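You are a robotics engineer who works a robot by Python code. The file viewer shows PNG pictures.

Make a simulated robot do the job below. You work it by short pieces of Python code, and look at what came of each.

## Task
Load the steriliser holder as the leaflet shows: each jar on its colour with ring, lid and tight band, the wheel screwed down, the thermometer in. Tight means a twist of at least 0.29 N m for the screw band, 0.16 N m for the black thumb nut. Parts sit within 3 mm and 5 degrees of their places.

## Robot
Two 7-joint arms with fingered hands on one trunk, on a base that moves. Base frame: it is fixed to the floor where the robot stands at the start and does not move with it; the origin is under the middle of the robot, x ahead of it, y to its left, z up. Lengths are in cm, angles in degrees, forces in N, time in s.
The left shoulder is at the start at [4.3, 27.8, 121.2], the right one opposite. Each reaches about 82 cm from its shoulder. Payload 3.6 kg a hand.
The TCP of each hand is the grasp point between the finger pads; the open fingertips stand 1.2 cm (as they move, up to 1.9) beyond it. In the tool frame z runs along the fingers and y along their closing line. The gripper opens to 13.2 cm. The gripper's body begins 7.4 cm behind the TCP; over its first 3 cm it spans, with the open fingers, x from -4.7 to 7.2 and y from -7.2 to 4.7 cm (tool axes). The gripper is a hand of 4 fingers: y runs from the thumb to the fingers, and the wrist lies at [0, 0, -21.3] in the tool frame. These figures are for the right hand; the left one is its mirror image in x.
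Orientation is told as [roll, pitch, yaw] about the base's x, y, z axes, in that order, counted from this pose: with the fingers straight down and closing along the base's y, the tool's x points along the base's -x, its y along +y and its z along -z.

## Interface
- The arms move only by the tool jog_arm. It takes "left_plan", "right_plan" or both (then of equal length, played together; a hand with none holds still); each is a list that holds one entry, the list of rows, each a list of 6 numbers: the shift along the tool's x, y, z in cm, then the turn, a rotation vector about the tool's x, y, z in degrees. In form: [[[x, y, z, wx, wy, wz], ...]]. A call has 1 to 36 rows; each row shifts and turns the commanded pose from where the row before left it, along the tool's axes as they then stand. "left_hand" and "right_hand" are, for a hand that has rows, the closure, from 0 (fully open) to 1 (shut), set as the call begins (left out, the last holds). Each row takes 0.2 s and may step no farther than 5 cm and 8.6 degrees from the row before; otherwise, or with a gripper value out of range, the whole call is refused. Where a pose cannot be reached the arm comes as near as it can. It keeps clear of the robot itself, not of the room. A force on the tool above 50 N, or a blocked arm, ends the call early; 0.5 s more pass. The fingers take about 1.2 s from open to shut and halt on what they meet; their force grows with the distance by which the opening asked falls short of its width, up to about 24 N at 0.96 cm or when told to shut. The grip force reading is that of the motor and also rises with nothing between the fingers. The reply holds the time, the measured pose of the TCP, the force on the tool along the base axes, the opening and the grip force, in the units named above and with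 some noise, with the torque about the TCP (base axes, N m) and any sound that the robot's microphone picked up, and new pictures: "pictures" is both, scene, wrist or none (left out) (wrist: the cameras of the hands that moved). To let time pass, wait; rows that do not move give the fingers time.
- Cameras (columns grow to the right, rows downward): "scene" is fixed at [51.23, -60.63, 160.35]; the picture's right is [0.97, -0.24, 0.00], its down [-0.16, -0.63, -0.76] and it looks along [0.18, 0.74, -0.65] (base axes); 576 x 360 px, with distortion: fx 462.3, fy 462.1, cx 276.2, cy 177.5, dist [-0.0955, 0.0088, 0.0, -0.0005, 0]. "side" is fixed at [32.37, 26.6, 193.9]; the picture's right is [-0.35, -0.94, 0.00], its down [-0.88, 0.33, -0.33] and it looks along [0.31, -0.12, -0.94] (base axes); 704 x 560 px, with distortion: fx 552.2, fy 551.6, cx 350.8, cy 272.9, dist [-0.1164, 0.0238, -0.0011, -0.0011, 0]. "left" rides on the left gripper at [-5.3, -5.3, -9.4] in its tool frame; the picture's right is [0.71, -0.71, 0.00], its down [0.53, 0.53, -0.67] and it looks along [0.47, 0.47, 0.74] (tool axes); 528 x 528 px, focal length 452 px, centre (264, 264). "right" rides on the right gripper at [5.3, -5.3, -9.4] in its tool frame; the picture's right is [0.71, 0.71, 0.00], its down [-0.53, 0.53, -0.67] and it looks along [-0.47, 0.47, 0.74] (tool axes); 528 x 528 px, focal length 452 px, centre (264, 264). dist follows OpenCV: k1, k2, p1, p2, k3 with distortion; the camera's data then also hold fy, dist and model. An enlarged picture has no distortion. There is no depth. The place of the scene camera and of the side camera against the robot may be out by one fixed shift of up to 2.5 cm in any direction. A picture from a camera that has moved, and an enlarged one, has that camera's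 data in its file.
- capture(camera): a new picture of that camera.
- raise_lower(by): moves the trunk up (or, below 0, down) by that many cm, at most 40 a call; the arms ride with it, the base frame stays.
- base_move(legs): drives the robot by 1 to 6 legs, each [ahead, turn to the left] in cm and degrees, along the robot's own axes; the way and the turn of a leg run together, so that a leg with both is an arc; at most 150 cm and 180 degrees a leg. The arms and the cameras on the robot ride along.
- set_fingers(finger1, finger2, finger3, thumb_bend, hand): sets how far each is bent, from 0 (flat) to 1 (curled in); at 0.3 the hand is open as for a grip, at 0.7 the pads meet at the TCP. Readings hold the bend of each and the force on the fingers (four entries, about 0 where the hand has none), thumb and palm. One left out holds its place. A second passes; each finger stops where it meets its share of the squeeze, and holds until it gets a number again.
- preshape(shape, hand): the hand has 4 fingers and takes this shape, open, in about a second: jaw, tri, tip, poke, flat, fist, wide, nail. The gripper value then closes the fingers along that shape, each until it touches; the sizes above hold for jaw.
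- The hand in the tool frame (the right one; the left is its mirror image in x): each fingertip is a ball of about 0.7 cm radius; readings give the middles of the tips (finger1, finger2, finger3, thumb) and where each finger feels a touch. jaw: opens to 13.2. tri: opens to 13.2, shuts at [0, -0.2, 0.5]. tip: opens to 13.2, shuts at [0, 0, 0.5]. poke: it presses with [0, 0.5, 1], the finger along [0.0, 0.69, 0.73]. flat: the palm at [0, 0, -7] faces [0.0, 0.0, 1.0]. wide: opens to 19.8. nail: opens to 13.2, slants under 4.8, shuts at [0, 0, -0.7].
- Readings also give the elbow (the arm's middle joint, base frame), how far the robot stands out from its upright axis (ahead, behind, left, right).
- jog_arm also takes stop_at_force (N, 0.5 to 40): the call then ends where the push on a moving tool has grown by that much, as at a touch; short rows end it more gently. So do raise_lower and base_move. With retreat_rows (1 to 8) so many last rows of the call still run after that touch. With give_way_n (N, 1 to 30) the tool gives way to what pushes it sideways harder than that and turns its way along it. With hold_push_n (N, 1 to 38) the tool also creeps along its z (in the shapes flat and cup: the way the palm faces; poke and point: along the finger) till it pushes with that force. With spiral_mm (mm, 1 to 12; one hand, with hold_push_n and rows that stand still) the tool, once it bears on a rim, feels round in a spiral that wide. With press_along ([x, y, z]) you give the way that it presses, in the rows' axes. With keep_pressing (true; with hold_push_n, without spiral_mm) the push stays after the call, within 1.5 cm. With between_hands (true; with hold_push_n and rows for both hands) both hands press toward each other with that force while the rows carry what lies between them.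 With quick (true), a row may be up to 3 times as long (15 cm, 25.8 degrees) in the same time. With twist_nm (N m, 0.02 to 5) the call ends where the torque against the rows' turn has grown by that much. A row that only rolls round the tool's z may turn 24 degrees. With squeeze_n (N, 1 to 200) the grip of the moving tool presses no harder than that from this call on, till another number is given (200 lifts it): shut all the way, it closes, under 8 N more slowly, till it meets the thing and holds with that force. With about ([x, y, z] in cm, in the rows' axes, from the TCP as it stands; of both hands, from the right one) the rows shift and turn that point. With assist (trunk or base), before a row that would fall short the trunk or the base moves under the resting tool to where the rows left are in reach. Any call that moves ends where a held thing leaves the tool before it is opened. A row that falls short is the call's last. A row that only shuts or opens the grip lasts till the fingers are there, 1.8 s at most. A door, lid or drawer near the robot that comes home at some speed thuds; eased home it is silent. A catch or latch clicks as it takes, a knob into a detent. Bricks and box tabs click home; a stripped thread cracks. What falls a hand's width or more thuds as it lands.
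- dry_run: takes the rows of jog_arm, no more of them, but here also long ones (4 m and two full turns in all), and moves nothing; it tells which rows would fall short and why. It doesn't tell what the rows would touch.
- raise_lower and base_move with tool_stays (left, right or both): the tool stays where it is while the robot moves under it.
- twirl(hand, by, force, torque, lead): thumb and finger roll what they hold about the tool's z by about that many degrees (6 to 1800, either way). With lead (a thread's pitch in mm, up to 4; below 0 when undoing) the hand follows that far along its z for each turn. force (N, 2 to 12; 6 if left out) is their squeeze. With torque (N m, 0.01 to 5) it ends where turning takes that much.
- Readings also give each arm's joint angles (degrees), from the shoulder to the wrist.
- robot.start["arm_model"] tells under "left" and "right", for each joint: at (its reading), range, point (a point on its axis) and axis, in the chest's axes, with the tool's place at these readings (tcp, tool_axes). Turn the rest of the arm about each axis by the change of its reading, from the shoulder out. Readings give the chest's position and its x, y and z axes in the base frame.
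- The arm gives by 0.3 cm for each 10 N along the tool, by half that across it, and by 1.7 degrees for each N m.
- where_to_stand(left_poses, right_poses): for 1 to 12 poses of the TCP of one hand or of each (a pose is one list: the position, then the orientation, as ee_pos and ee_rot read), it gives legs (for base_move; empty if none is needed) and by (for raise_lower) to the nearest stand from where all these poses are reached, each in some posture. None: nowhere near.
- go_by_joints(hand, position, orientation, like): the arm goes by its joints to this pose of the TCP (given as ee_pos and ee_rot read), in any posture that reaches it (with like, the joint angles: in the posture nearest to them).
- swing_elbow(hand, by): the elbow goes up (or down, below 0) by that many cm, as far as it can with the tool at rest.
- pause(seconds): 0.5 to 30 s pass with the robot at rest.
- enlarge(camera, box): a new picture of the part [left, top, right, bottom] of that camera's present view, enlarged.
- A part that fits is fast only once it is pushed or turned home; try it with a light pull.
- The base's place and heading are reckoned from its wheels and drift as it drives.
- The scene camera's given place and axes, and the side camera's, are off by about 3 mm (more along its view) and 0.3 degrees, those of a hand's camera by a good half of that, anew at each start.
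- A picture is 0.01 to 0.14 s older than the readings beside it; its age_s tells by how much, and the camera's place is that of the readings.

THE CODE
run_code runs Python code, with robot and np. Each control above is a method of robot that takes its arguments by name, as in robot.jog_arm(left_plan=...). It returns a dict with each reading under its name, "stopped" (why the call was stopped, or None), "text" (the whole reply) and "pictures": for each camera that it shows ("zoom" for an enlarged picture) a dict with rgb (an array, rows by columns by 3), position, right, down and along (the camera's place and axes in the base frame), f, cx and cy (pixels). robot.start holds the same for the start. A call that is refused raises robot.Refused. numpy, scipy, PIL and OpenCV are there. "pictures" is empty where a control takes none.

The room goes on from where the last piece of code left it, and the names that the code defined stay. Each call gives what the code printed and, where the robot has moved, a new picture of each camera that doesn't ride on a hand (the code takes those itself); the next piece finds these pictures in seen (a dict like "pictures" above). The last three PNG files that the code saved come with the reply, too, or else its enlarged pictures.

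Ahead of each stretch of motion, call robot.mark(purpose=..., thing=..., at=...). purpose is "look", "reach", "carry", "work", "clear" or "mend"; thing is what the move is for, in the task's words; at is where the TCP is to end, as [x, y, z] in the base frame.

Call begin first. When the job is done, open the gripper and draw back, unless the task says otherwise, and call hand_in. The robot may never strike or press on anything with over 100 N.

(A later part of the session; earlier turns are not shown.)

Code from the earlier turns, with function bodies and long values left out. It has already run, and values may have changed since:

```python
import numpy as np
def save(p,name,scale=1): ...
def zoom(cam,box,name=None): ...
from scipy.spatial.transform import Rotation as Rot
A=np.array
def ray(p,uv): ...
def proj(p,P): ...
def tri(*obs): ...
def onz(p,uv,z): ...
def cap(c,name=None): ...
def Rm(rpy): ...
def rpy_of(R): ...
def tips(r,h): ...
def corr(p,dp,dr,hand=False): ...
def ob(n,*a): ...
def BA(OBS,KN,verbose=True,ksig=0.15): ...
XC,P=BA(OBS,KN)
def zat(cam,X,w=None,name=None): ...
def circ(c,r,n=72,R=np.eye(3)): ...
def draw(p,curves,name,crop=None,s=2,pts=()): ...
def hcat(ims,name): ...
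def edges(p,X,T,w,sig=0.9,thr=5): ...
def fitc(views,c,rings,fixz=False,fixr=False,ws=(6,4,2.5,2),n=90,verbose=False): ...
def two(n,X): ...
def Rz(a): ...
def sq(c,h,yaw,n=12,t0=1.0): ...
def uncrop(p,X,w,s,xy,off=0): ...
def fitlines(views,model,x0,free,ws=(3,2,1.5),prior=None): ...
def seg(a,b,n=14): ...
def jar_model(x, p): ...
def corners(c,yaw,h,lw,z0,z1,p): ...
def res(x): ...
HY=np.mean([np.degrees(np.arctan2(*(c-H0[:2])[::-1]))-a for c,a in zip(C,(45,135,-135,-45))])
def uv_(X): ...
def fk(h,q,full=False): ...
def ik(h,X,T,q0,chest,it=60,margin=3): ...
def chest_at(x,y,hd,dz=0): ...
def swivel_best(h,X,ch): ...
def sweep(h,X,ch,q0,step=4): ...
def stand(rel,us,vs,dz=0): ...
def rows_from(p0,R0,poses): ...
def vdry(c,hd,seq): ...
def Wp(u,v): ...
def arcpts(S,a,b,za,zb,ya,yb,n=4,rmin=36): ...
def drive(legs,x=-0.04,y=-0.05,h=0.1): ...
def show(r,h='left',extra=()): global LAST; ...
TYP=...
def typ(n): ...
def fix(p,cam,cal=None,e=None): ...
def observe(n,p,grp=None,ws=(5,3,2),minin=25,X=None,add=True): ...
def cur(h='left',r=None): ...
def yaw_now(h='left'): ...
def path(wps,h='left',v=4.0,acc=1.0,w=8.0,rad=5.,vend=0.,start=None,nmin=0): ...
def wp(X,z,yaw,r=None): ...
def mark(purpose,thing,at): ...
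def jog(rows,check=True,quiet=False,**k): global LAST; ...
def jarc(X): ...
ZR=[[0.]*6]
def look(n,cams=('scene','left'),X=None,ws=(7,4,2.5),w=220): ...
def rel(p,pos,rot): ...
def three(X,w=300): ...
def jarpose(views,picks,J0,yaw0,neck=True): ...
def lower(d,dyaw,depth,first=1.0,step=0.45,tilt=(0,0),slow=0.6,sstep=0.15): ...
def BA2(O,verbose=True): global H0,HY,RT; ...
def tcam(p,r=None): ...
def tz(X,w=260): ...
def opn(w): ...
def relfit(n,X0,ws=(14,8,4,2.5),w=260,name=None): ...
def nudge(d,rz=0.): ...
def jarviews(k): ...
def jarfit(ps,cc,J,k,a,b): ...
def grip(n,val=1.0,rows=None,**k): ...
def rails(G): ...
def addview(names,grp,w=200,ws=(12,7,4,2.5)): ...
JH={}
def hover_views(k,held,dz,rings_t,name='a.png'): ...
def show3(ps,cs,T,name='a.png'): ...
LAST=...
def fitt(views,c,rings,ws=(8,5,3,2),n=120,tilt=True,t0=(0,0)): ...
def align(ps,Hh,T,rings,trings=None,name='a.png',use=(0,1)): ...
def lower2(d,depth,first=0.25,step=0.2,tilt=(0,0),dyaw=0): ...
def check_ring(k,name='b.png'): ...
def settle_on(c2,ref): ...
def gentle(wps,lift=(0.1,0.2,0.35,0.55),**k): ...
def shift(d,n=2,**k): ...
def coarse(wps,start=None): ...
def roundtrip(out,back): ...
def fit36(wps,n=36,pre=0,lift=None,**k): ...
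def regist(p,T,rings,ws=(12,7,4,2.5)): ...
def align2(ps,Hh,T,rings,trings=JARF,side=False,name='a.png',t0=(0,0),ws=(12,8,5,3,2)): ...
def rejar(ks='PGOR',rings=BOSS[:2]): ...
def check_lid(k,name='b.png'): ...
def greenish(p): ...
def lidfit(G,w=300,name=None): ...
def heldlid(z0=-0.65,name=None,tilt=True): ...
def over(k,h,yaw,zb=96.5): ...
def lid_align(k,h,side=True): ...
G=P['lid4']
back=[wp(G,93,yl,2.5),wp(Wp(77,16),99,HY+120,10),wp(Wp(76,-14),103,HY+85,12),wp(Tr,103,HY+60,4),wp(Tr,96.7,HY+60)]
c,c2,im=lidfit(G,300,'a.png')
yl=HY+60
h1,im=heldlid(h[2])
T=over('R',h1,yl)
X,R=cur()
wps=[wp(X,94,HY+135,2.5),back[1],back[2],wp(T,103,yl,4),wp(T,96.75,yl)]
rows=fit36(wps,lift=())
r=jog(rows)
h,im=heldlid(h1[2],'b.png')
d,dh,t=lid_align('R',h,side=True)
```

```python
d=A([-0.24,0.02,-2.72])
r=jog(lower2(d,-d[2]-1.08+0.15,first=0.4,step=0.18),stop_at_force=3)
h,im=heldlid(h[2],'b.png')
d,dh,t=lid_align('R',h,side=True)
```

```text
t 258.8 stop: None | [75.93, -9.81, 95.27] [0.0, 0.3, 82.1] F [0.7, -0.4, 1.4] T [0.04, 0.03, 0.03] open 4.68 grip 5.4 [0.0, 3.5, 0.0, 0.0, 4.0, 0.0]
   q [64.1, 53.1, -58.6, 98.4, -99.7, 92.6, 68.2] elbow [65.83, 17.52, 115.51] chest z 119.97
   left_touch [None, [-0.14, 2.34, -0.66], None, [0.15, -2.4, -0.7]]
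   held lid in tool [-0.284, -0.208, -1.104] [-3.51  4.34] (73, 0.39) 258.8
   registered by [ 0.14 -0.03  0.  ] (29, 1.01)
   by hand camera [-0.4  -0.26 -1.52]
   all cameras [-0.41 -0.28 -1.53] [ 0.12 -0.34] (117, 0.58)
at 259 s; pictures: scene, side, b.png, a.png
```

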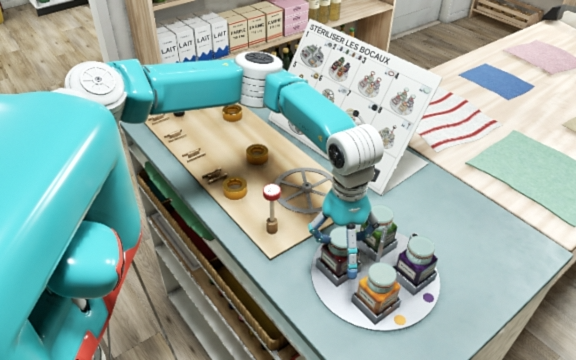

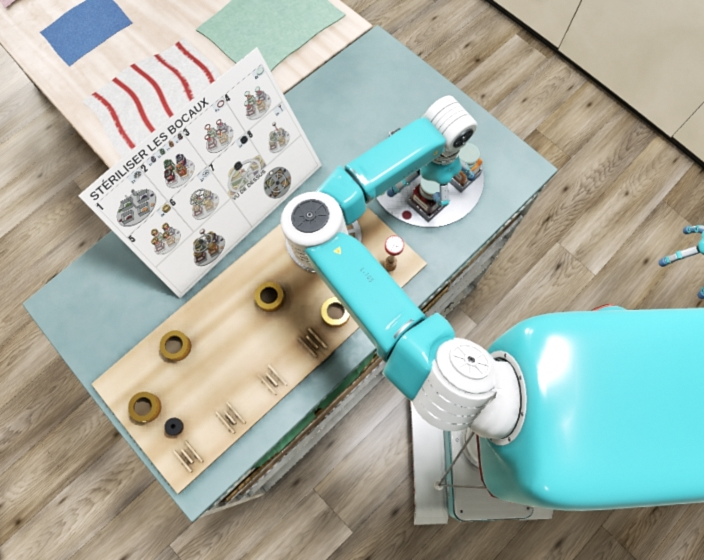

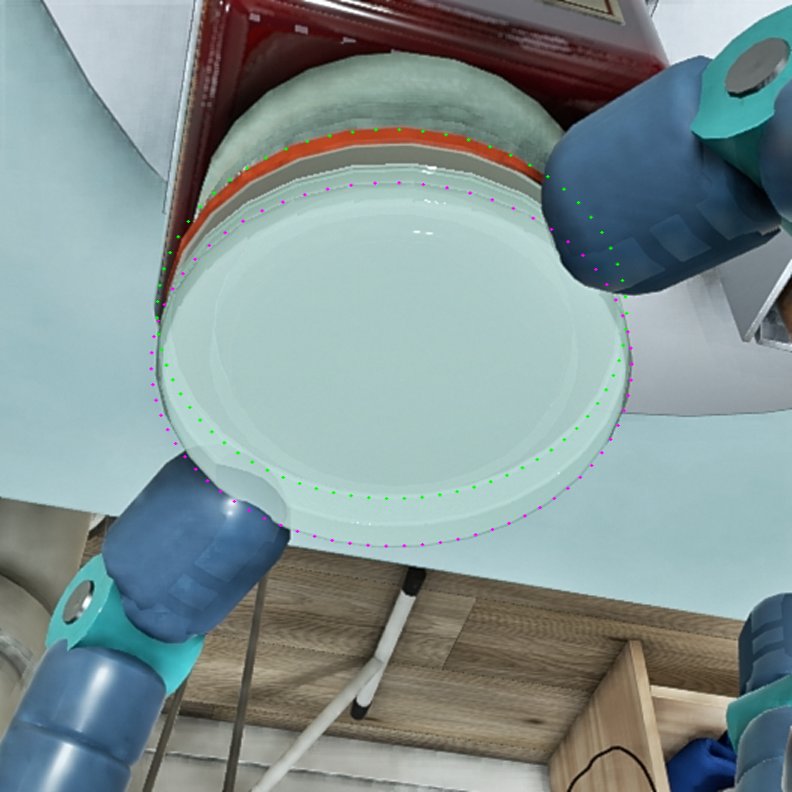

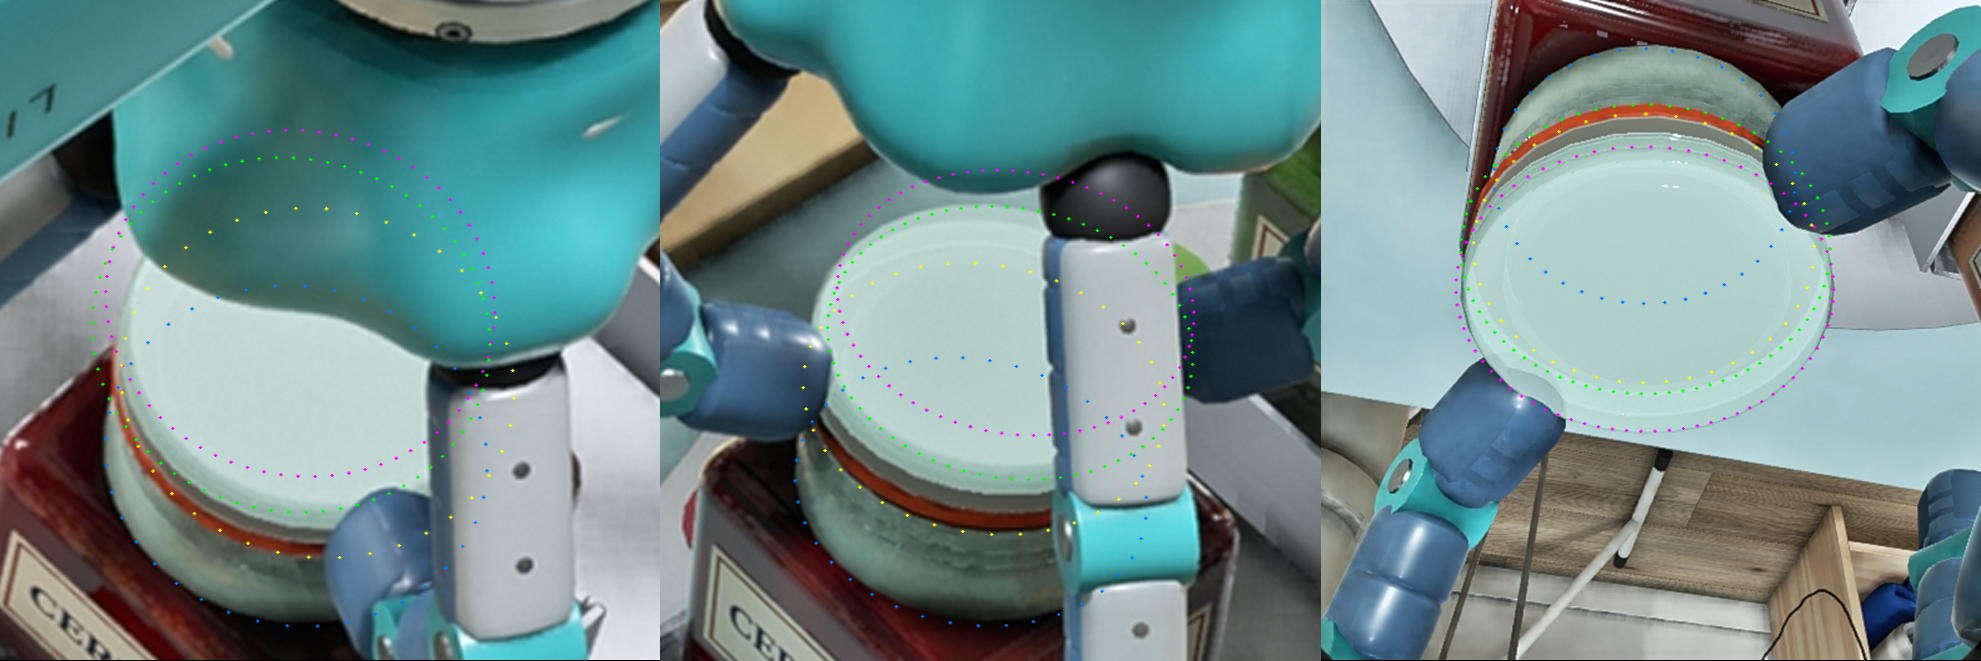

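```python
X,R=cur();G=P['band1'];print(G)
yb=HY+135
out=[wp(X,102.5,HY+60,3),wp(Wp(68,-22),103,HY+95,8),wp(G,102,yb-8,3),wp(G,92.3,yb)]
Tr=JH['R']
back=[wp(G,88.8,yb,0.5),wp(G,102,yb,3),wp(Wp(68,-22),104,yb+10,8),wp(Tr,103,175,4),wp(Tr,95.8,175)]
print(roundtrip(out,back))
print(robot.start['arm_model']['left'])
```

```text
[60.19 17.33 89.25]
5 6 every row is in reach
True
{'at': [72.81, 64.64, -46.16, 112.21, -81.58, 107.25, -26.06], 'range': [[-66.0, 170.0], [-23.0, 147.0], [-147.0, 147.0], [2.0, 144.0], [-164.0, 164.0], [-115.0, 115.0], [-172.0, 172.0]], 'point': [[1.88, 21.45, 0.15], [3.8, 27.84, 1.5], [9.85, 34.98, 1.76], [26.03, 49.85, 3.35], [32.39, 43.32, 6.59], [40.52, 26.52, 12.52], [40.6, 26.52, 7.02]], 'axis': [[0.0003, -0.9553, -0.2955], [0.2947, -0.2823, 0.9129], [-0.6459, -0.7629, -0.0274], [0.2752, -0.1992, -0.9405], [-0.415, 0.8579, -0.3031], [0.8982, 0.4395, 0.014], [-0.0156, 0.0, 0.9999]], 'slides': [False, False, False, False, False, False, False], 'tcp': [40.85, 26.52, -8.76], 'tool_axes': [[-0.9999, -0.0001, -0.0156], [-0.0001, 1.0, 0.0], [0.0156, 0.0, -0.9999]]}
at 259 s; pictures: scene, side
```

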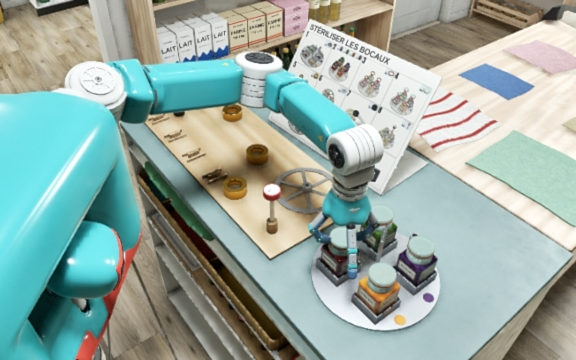

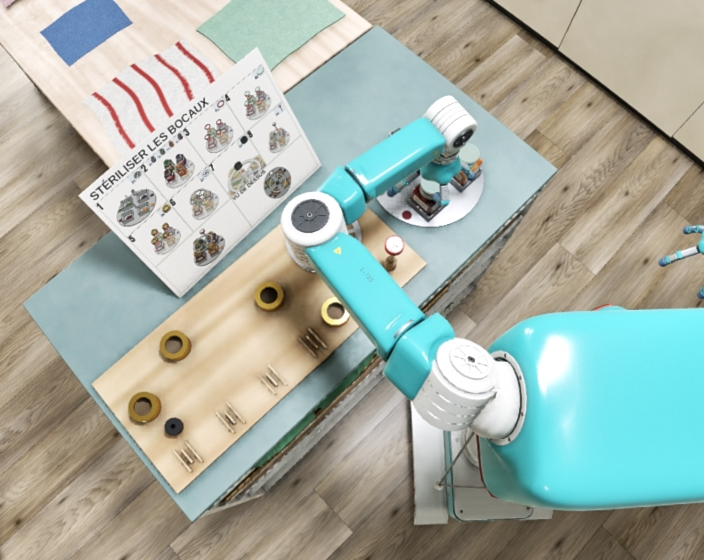

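```python
mark('clear','fourth lid',[X[0],X[1],102.5])
r=jog(ZR*2+[[0,0,-0.3,0,0,0],[0,0,-0.7,0,0,0]],check=False,left_hand=0.575)
mark('reach','first screw band',[G[0],G[1],88.8])
X,R=cur();out[0]=wp(X,103,HY+60,3)
r=jog(fit36(out,lift=(),v=4.0,acc=0.8))
r=robot.preshape(shape='jaw',hand='left');show(r)
c,c2,p,im=relfit('band',G,w=300,name='a.png')
check_lid('R')
```

```text
t 260.9 stop: None | [76.08, -9.86, 96.22] [0.0, 0.3, 82.1] F [-0.1, 0.8, 0.1] T [-0.03, -0.02, 0.03] open 5.59 grip 0.1 [0.0, 0.1, 0.1, 0.1, 0.1, 0.0]
   q [65.0, 53.4, -58.1, 98.5, -98.9, 93.4, 68.3] elbow [66.15, 17.68, 116.0] chest z 119.97
rows 21 v 4.0 acc 0.8
t 265.5 stop: None | [60.11, 17.3, 92.39] [0.1, -0.3, 157.1] F [0.2, -0.2, 0.6] T [0.0, -0.01, 0.01] open 5.59 grip 0.1 [0.1, 0.0, 0.0, 0.0, 0.0, 0.0]
   q [30.7, 113.8, -60.4, 139.5, -96.1, 54.1, 129.5] elbow [47.09, 36.51, 131.02] chest z 119.79
t 266.4 stop: None | [60.13, 17.3, 92.42] [0.1, -0.3, 157.0] F [-0.3, 0.1, -0.2] T [0.04, 0.01, 0.0] open 12.48 grip 0.0 [0.0, 0.1, 0.0, 0.0, 0.0, 0.0]
   q [30.7, 113.9, -60.3, 139.6, -96.1, 54.1, 129.5] elbow [47.09, 36.51, 131.02] chest z 119.79
   band in tool: z given [ 0.15 -0.05  3.17] (64, 0.68)  z free [ 0.08 -0.09  2.96] (133, 0.52)  world [60.28 17.29 89.25]
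lid on R [0.05 0.05 1.02] tilt [-3.11  0.65] (162, 0.41)
at 267 s; pictures: scene, side, a.png, b.png
```

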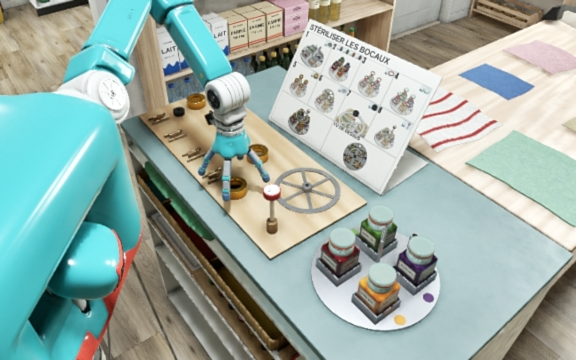

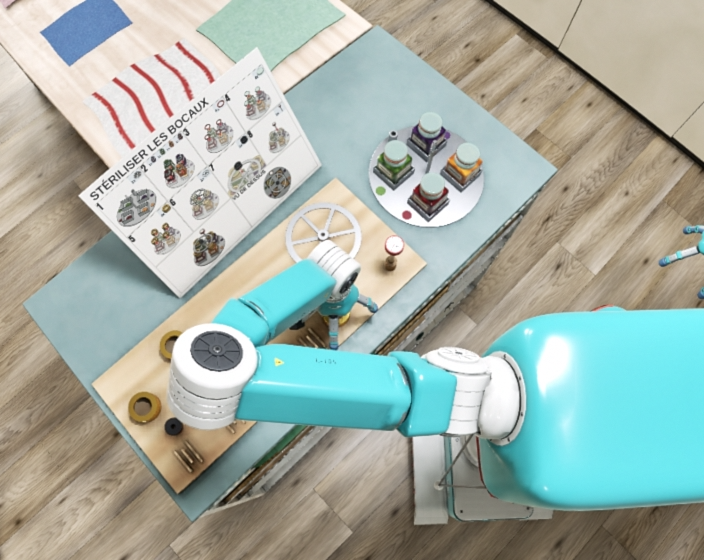

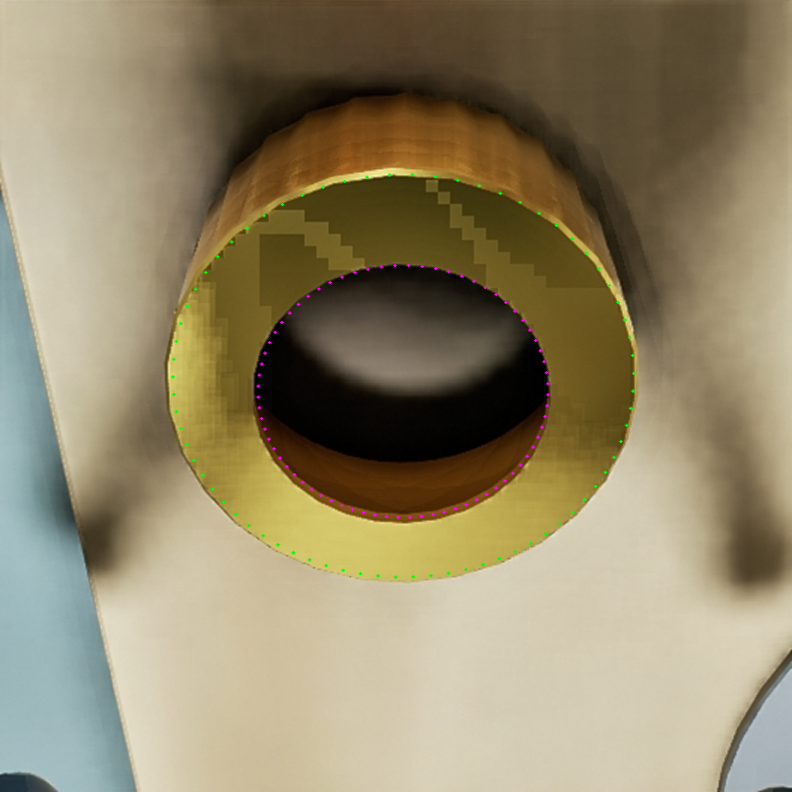

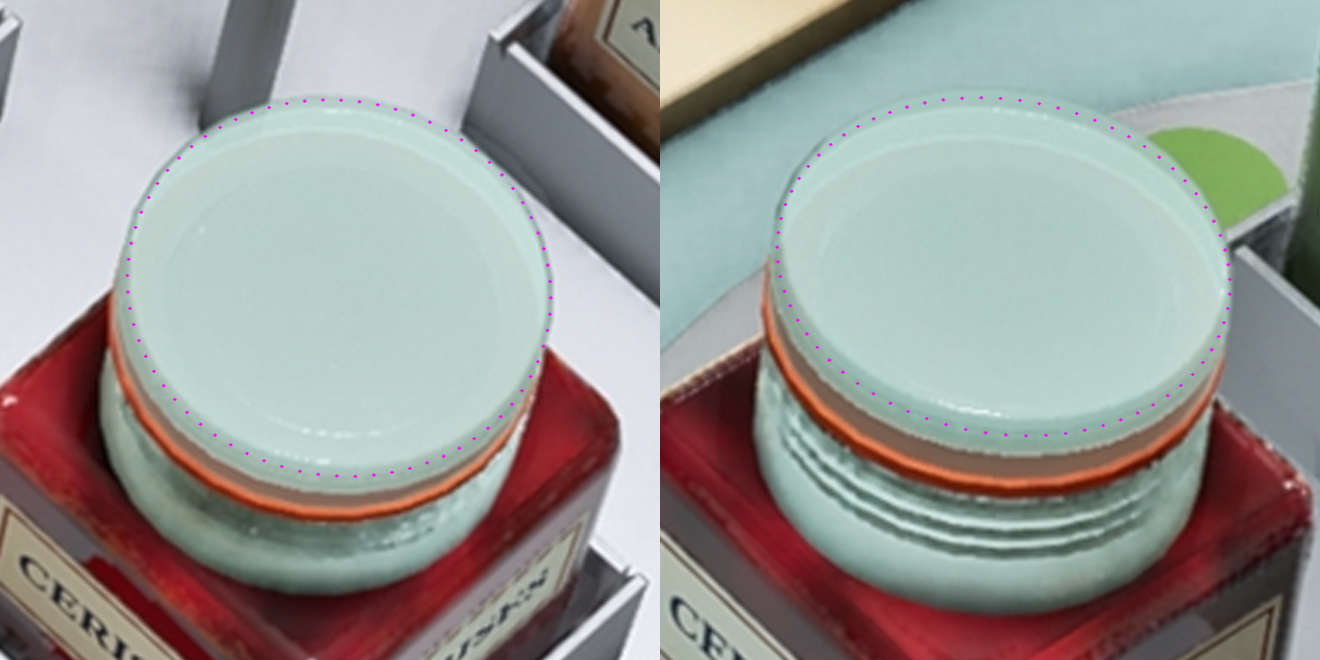

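```python
X,R=cur()
p=tz(G,240)
cb,rs,q=fitc([p],c2,[(0,1.77),(0,2.8,'far')],fixz=True,ws=(6,4,2.5));print(cb,rs,q)
for z in (87.0,86.9):
  im=draw(p,[circ(A([cb[0],cb[1],z]),rr) for rr in (2.5,2.6,2.85)]+[circ(cb,rs[0])],'a.png',None,2)
print(cb[2]-86.9)
g=np.asarray(im).astype(float);from PIL import Image
Image.fromarray((255*(g/255)**0.6).astype(np.uint8)).save('a.png')
```

```text
[60.22 17.36 89.46] [1.79 2.8 ] (127, 0.25)
2.5644236713520456
at 267 s; pictures: a.png
```

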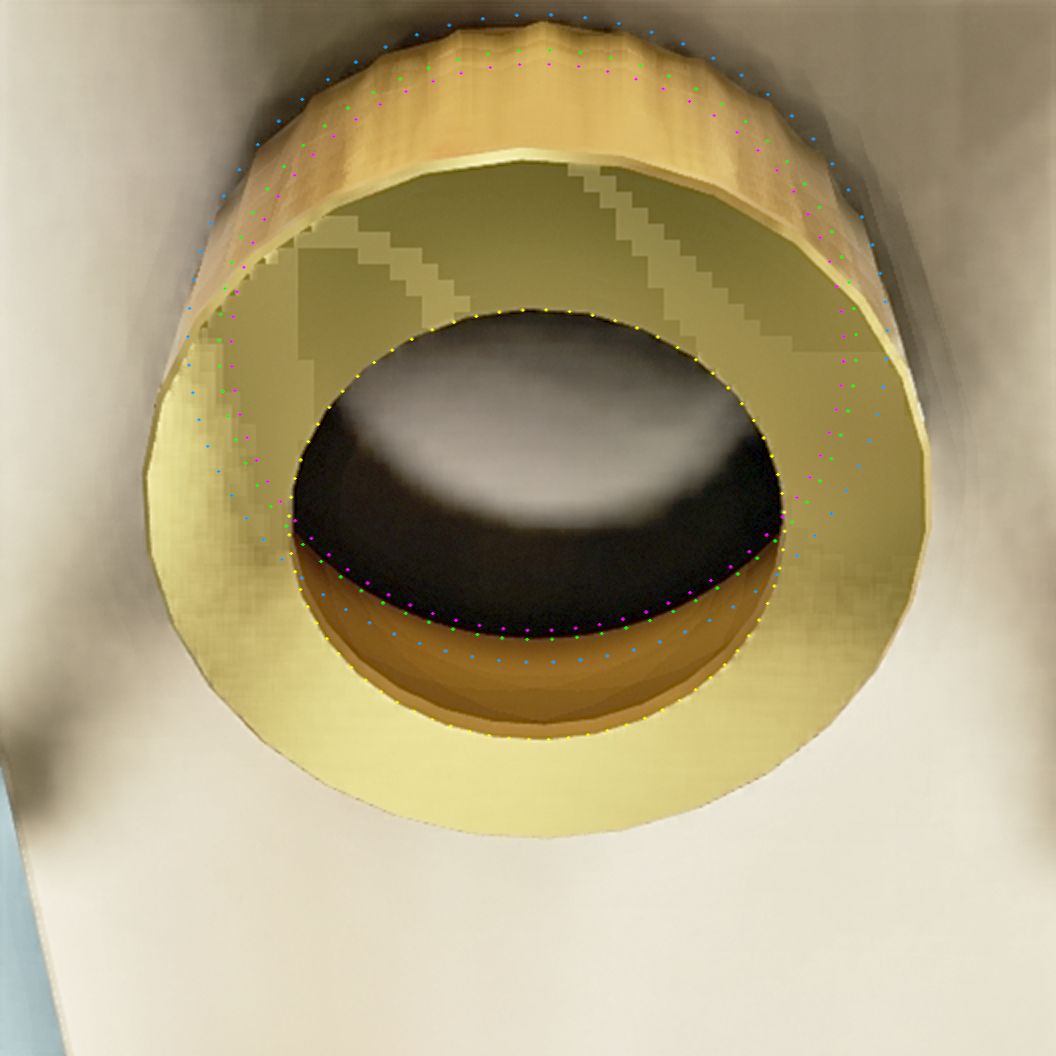

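```python
TYP['band']=[(0,1.79),(0,2.8,'far')]
X,R=cur();d=cb-X-R@[-0.05,-0.02,0];print(d)
rows=lower(d,0,-d[2]+0.5,first=1.2,step=0.6,slow=0.5,sstep=0.25)
r=jog(rows,left_hand=0.47,squeeze_n=14)
c,c2,p,im=relfit('band',cb,w=340,name='a.png')
```

```text
[ 0.13  0.03 -2.96]
t 268.7 stop: None | [60.24, 17.19, 88.87] [0.1, -0.4, 156.9] F [0.5, 0.1, -0.8] T [0.0, 0.0, 0.01] open 6.92 grip 0.0 [0.1, 0.1, 0.0, 0.1, 0.0, 0.0]
   q [27.7, 108.3, -62.2, 136.9, -103.3, 53.2, 132.7] elbow [48.57, 36.74, 127.99] chest z 119.79
   band in tool: z given [-0.15 -0.06 -0.59] (81, 0.65)  z free [-0.07  0.03 -0.49] (117, 0.29)  world [60.13 17.31 89.46]
at 269 s; pictures: scene, side, a.png
```

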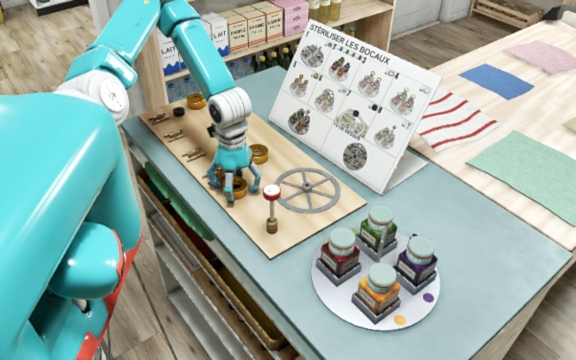

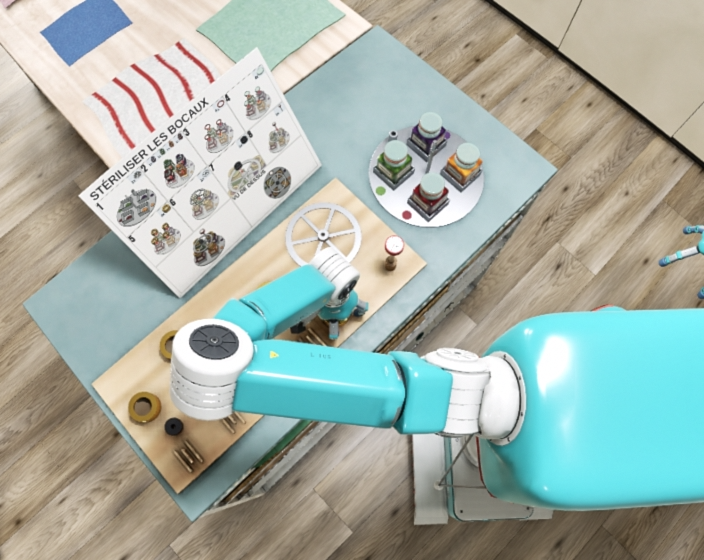

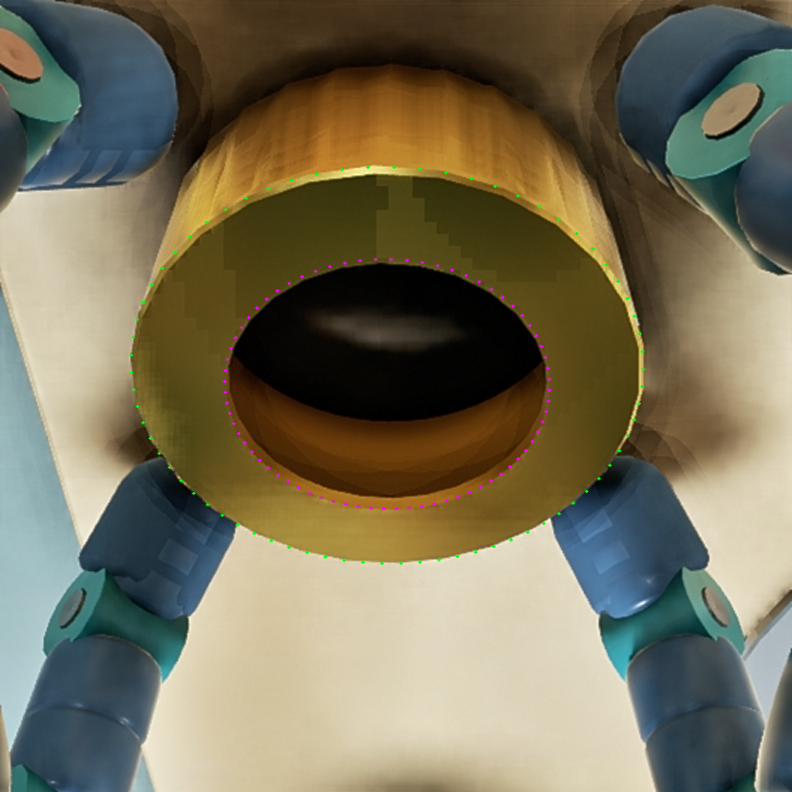

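```python
r=grip(14)
def heldband(h0=(0,0,-0.5),name=None):
    X,R=cur();p=tz(X+R@A(h0),340);c,t,q=fitt([p],X+R@A(h0),TYP['band'],ws=(12,8,5,3,2),n=160)
    print('   held band in tool',(R.T@(c-X)).round(3).tolist(),'tilt',t,q,LAST['clock'])
    Rt=Rot.from_rotvec(np.radians([*t,0])).as_matrix()
    im=draw(p,[circ(c,g[1],R=Rt) for g in TYP['band']]+[circ(c+Rt@[0,0,-2.5],2.6,R=Rt)],name,None,1.5)
    return R.T@(c-X),t
h,t=heldband(name='a.png')
```

```text
t 270.2 stop: None | [60.13, 17.27, 88.76] [0.1, -0.4, 156.8] F [-0.3, 0.4, 0.3] T [-0.02, 0.01, 0.0] open 5.1 grip 14.0 [12.5, 12.1, 12.5, 0.0, 12.6, 0.1]
   q [27.6, 108.3, -62.3, 137.0, -103.5, 53.0, 132.8] elbow [48.57, 36.74, 127.99] chest z 119.79
   left_mean force [-0.14, 0.08, 0.16]
   left_touch [[-2.72, -0.05, 0.43], [-0.08, 2.7, 0.56], [2.83, -0.03, 0.48], [-0.02, -2.71, 0.49]]
   right_mean force [-0.03, 0.05, 0.04]
   tips [[-3.12, -0.04, 0.45], [-0.09, 3.16, 0.61], [3.19, 0.03, 0.52], [-0.01, -3.1, 0.46]] centre [0.03 0.03]
   held band in tool [-0.03, -0.011, -0.668] tilt [-0.   0.4] (209, 0.25) 270.2
at 270 s; pictures: scene, side, a.png
```

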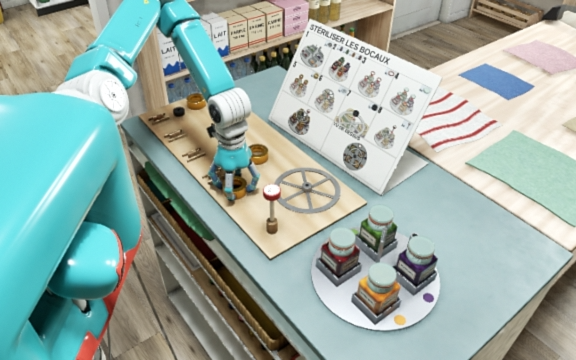

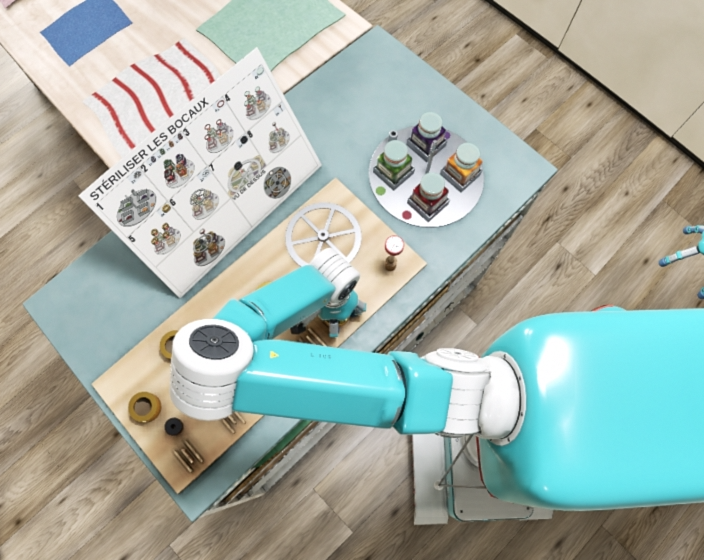

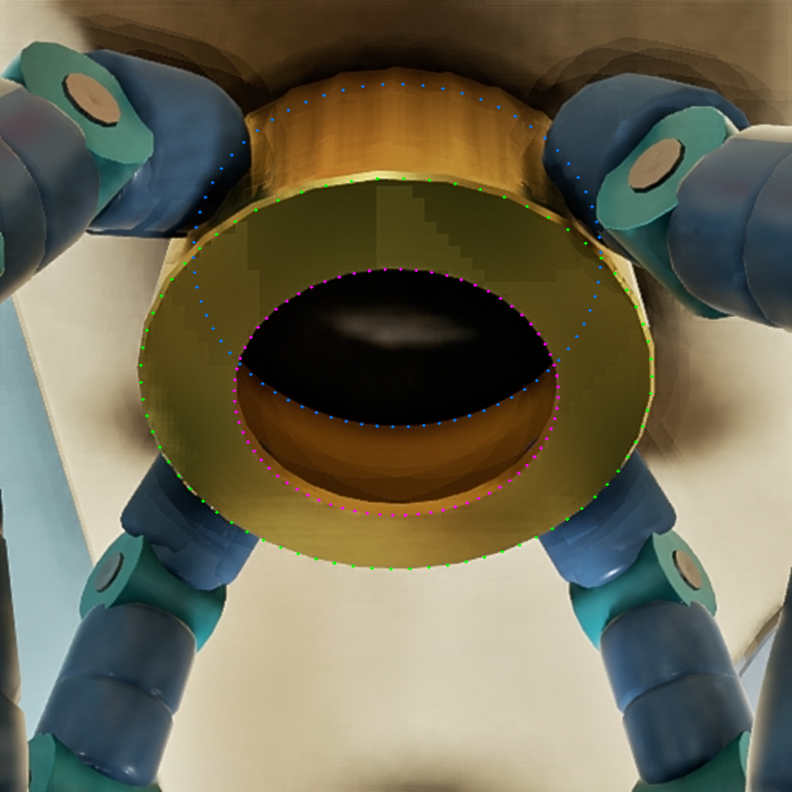

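```python
X,R=cur();yl=175
T=over('R',h,yl)
mark('carry','first screw band',[T[0],T[1],96.1])
wps=[wp(X,102,157,3),wp(Wp(68,-22),104,167,8),wp(T,103.5,yl,3),wp(T,99.2,yl)]
r=jog(fit36(wps,lift=(0.3,0.7),v=3.8,acc=0.7),squeeze_n=9)
h,t=heldband(h,name='b.png')
def band_align(k,h,side=True,name='a.png'):
    X,R=cur();T=JH[k];Hh=X+R@h
    ps=[zat('side',T+[0,0,2]),zat('scene',T+[0,0,2]),tz(T+[0,0,2.5],400)]
    NK=[(-1.88,2.39,'near'),(0.03,2.42,'near'),(0.28,2.42,'near')]
    hc=regist(ps[2],T,NK,ws=(8,5,3,2));Hh=Hh+hc['position']-ps[2]['position'];print('   by TCP',T-X-R@h,'   by hand camera',T-Hh)
    BF=[(0,1.79),(0,2.8,'far'),(-2.5,2.8,'near')]
    c,t,q=fitt(([ps[0]] if side else [])+[ps[1],hc],Hh,BF,ws=(5,3,2));print('   all cameras',T-c,t,q)
    Rt=Rot.from_rotvec(np.radians([*t,0])).as_matrix()
    cs=[circ(c+Rt@[0,0,g[0]],g[1],R=Rt) for g in BF]+[circ(T-[0,0,1.88],2.39,40),circ(T+[0,0,.03],2.42,40),circ(T+[0,0,1.1],2.44,40)]
    hcat([draw(ps[0],cs,None,(T+[0,0,2],150),2.2),draw(ps[1],cs,None,(T+[0,0,2],175),1.89),draw(hc,cs,None,None,1.25)],name)
    return T-c,T-Hh,t
d,dh,t=band_align('R',h)
```

```text
rows 23 v 3.8 acc 0.7
t 275.3 stop: None | [76.05, -9.75, 99.43] [-0.1, 0.1, 174.9] F [0.5, -0.9, -0.4] T [0.01, 0.02, -0.01] open 5.07 grip 8.7 [8.1, 7.7, 8.3, 0.0, 7.5, 0.1]
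   q [67.0, 53.9, -54.7, 99.1, -96.8, 98.1, 161.4] elbow [66.49, 17.37, 117.19] chest z 119.68
   left_touch [[-2.81, -0.03, 0.53], [0.02, 2.8, 0.52], [2.86, 0.03, 0.52], [-0.05, -2.8, 0.42]]
   held band in tool [-0.038, -0.054, -0.658] tilt [ 0.12 -0.14] (206, 0.28) 275.3
   registered by [-0.03 -0.01  0.  ] (62, 0.53)
   by TCP [-0.1  -0.14 -5.23]    by hand camera [-0.07 -0.14 -5.23]
   all cameras [-0.1  -0.07 -5.13] [-0.54 -0.72] (337, 0.51)
at 275 s; pictures: scene, side, b.png, a.png
```

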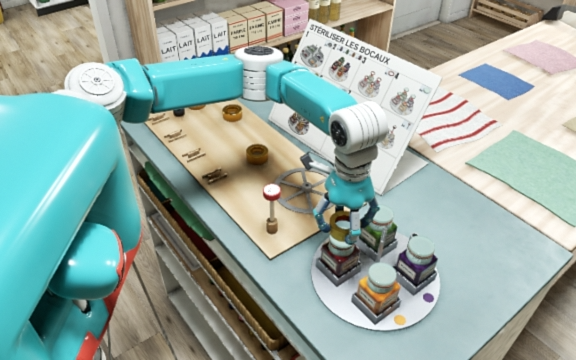

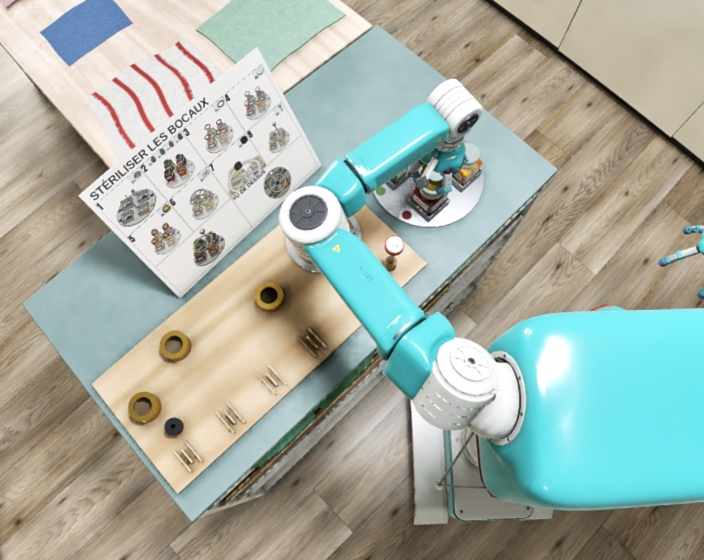

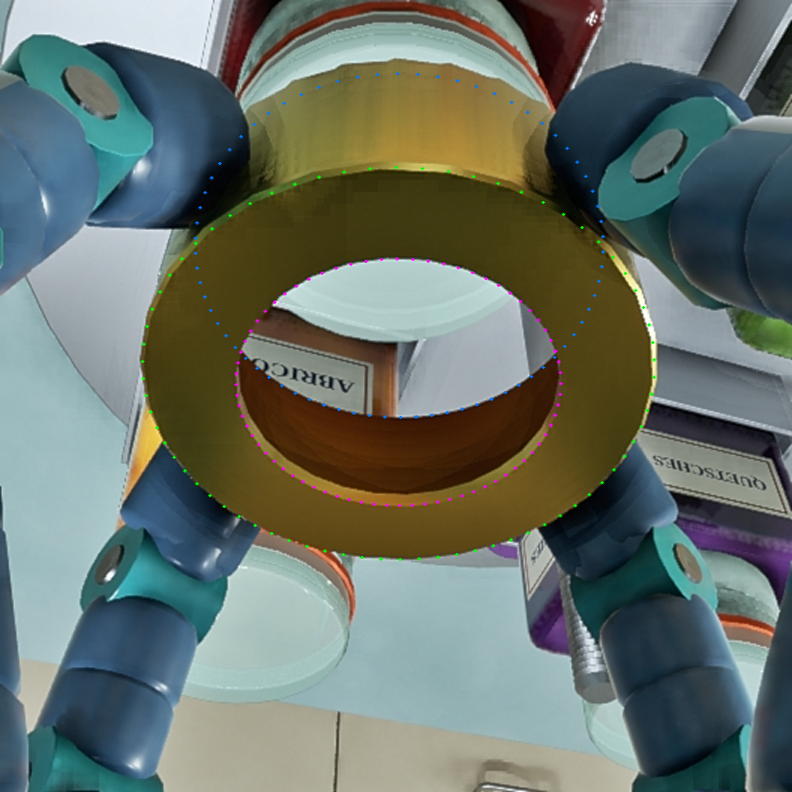

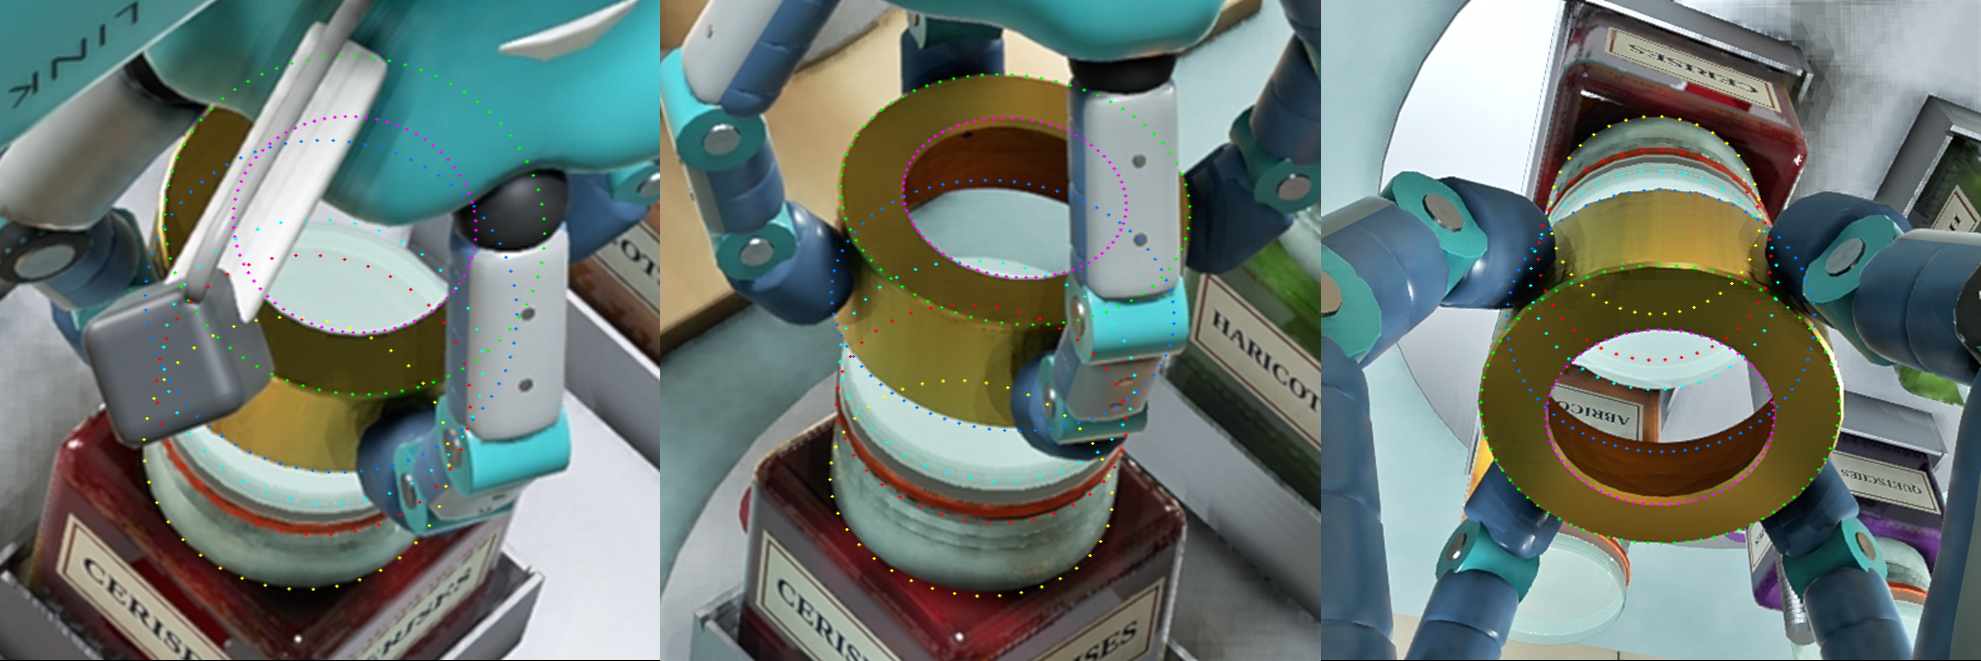

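```python
d=A([-0.10,-0.09,-5.15])
X,R=cur()
poses=[(X+[d[0]*.7,d[1]*.7,-0.35],R),(X+[d[0],d[1],-0.8],R),(X+[d[0],d[1],-1.2],R)]+[(X+[d[0],d[1],-z],R) for z in np.arange(1.45,3.96,0.2)]
r=jog(rows_from(X,R,poses),stop_at_force=3)
h,t=heldband(h,name='b.png')
d,dh,t=band_align('R',h)
```

```text
t 278.6 stop: stopped in row 14 (left hand): the force on the tool changed by as much as was asked; the commanded pose now lies on the row's line, as far along as the tool got | [75.98, -9.84, 96.35] [0.0, 0.1, 174.9] F [0.6, -0.7, 1.9] T [-0.01, 0.04, -0.01] open 5.13 grip 9.2 [8.5, 7.9, 8.8, 0.0, 8.8, 0.0]
   q [64.2, 52.9, -56.3, 98.8, -99.7, 95.2, 161.1] elbow [66.52, 17.35, 115.58] chest z 119.69
   left_touch [[-2.7, -0.01, 0.5], [0.03, 2.76, 0.54], [2.8, -0.01, 0.5], [0.01, -2.81, 0.46]]
   held band in tool [-0.008, -0.028, -0.662] tilt [0.12 0.08] (213, 0.25) 278.6
   registered by [-0.17  0.06  0.  ] (33, 0.45)
   by TCP [-0.06 -0.02 -2.16]    by hand camera [ 0.11 -0.09 -2.16]
   all cameras [ 0.1  -0.06 -2.12] [-0.09 -0.03] (271, 0.49)
at 279 s; pictures: scene, side, b.png, a.png
```

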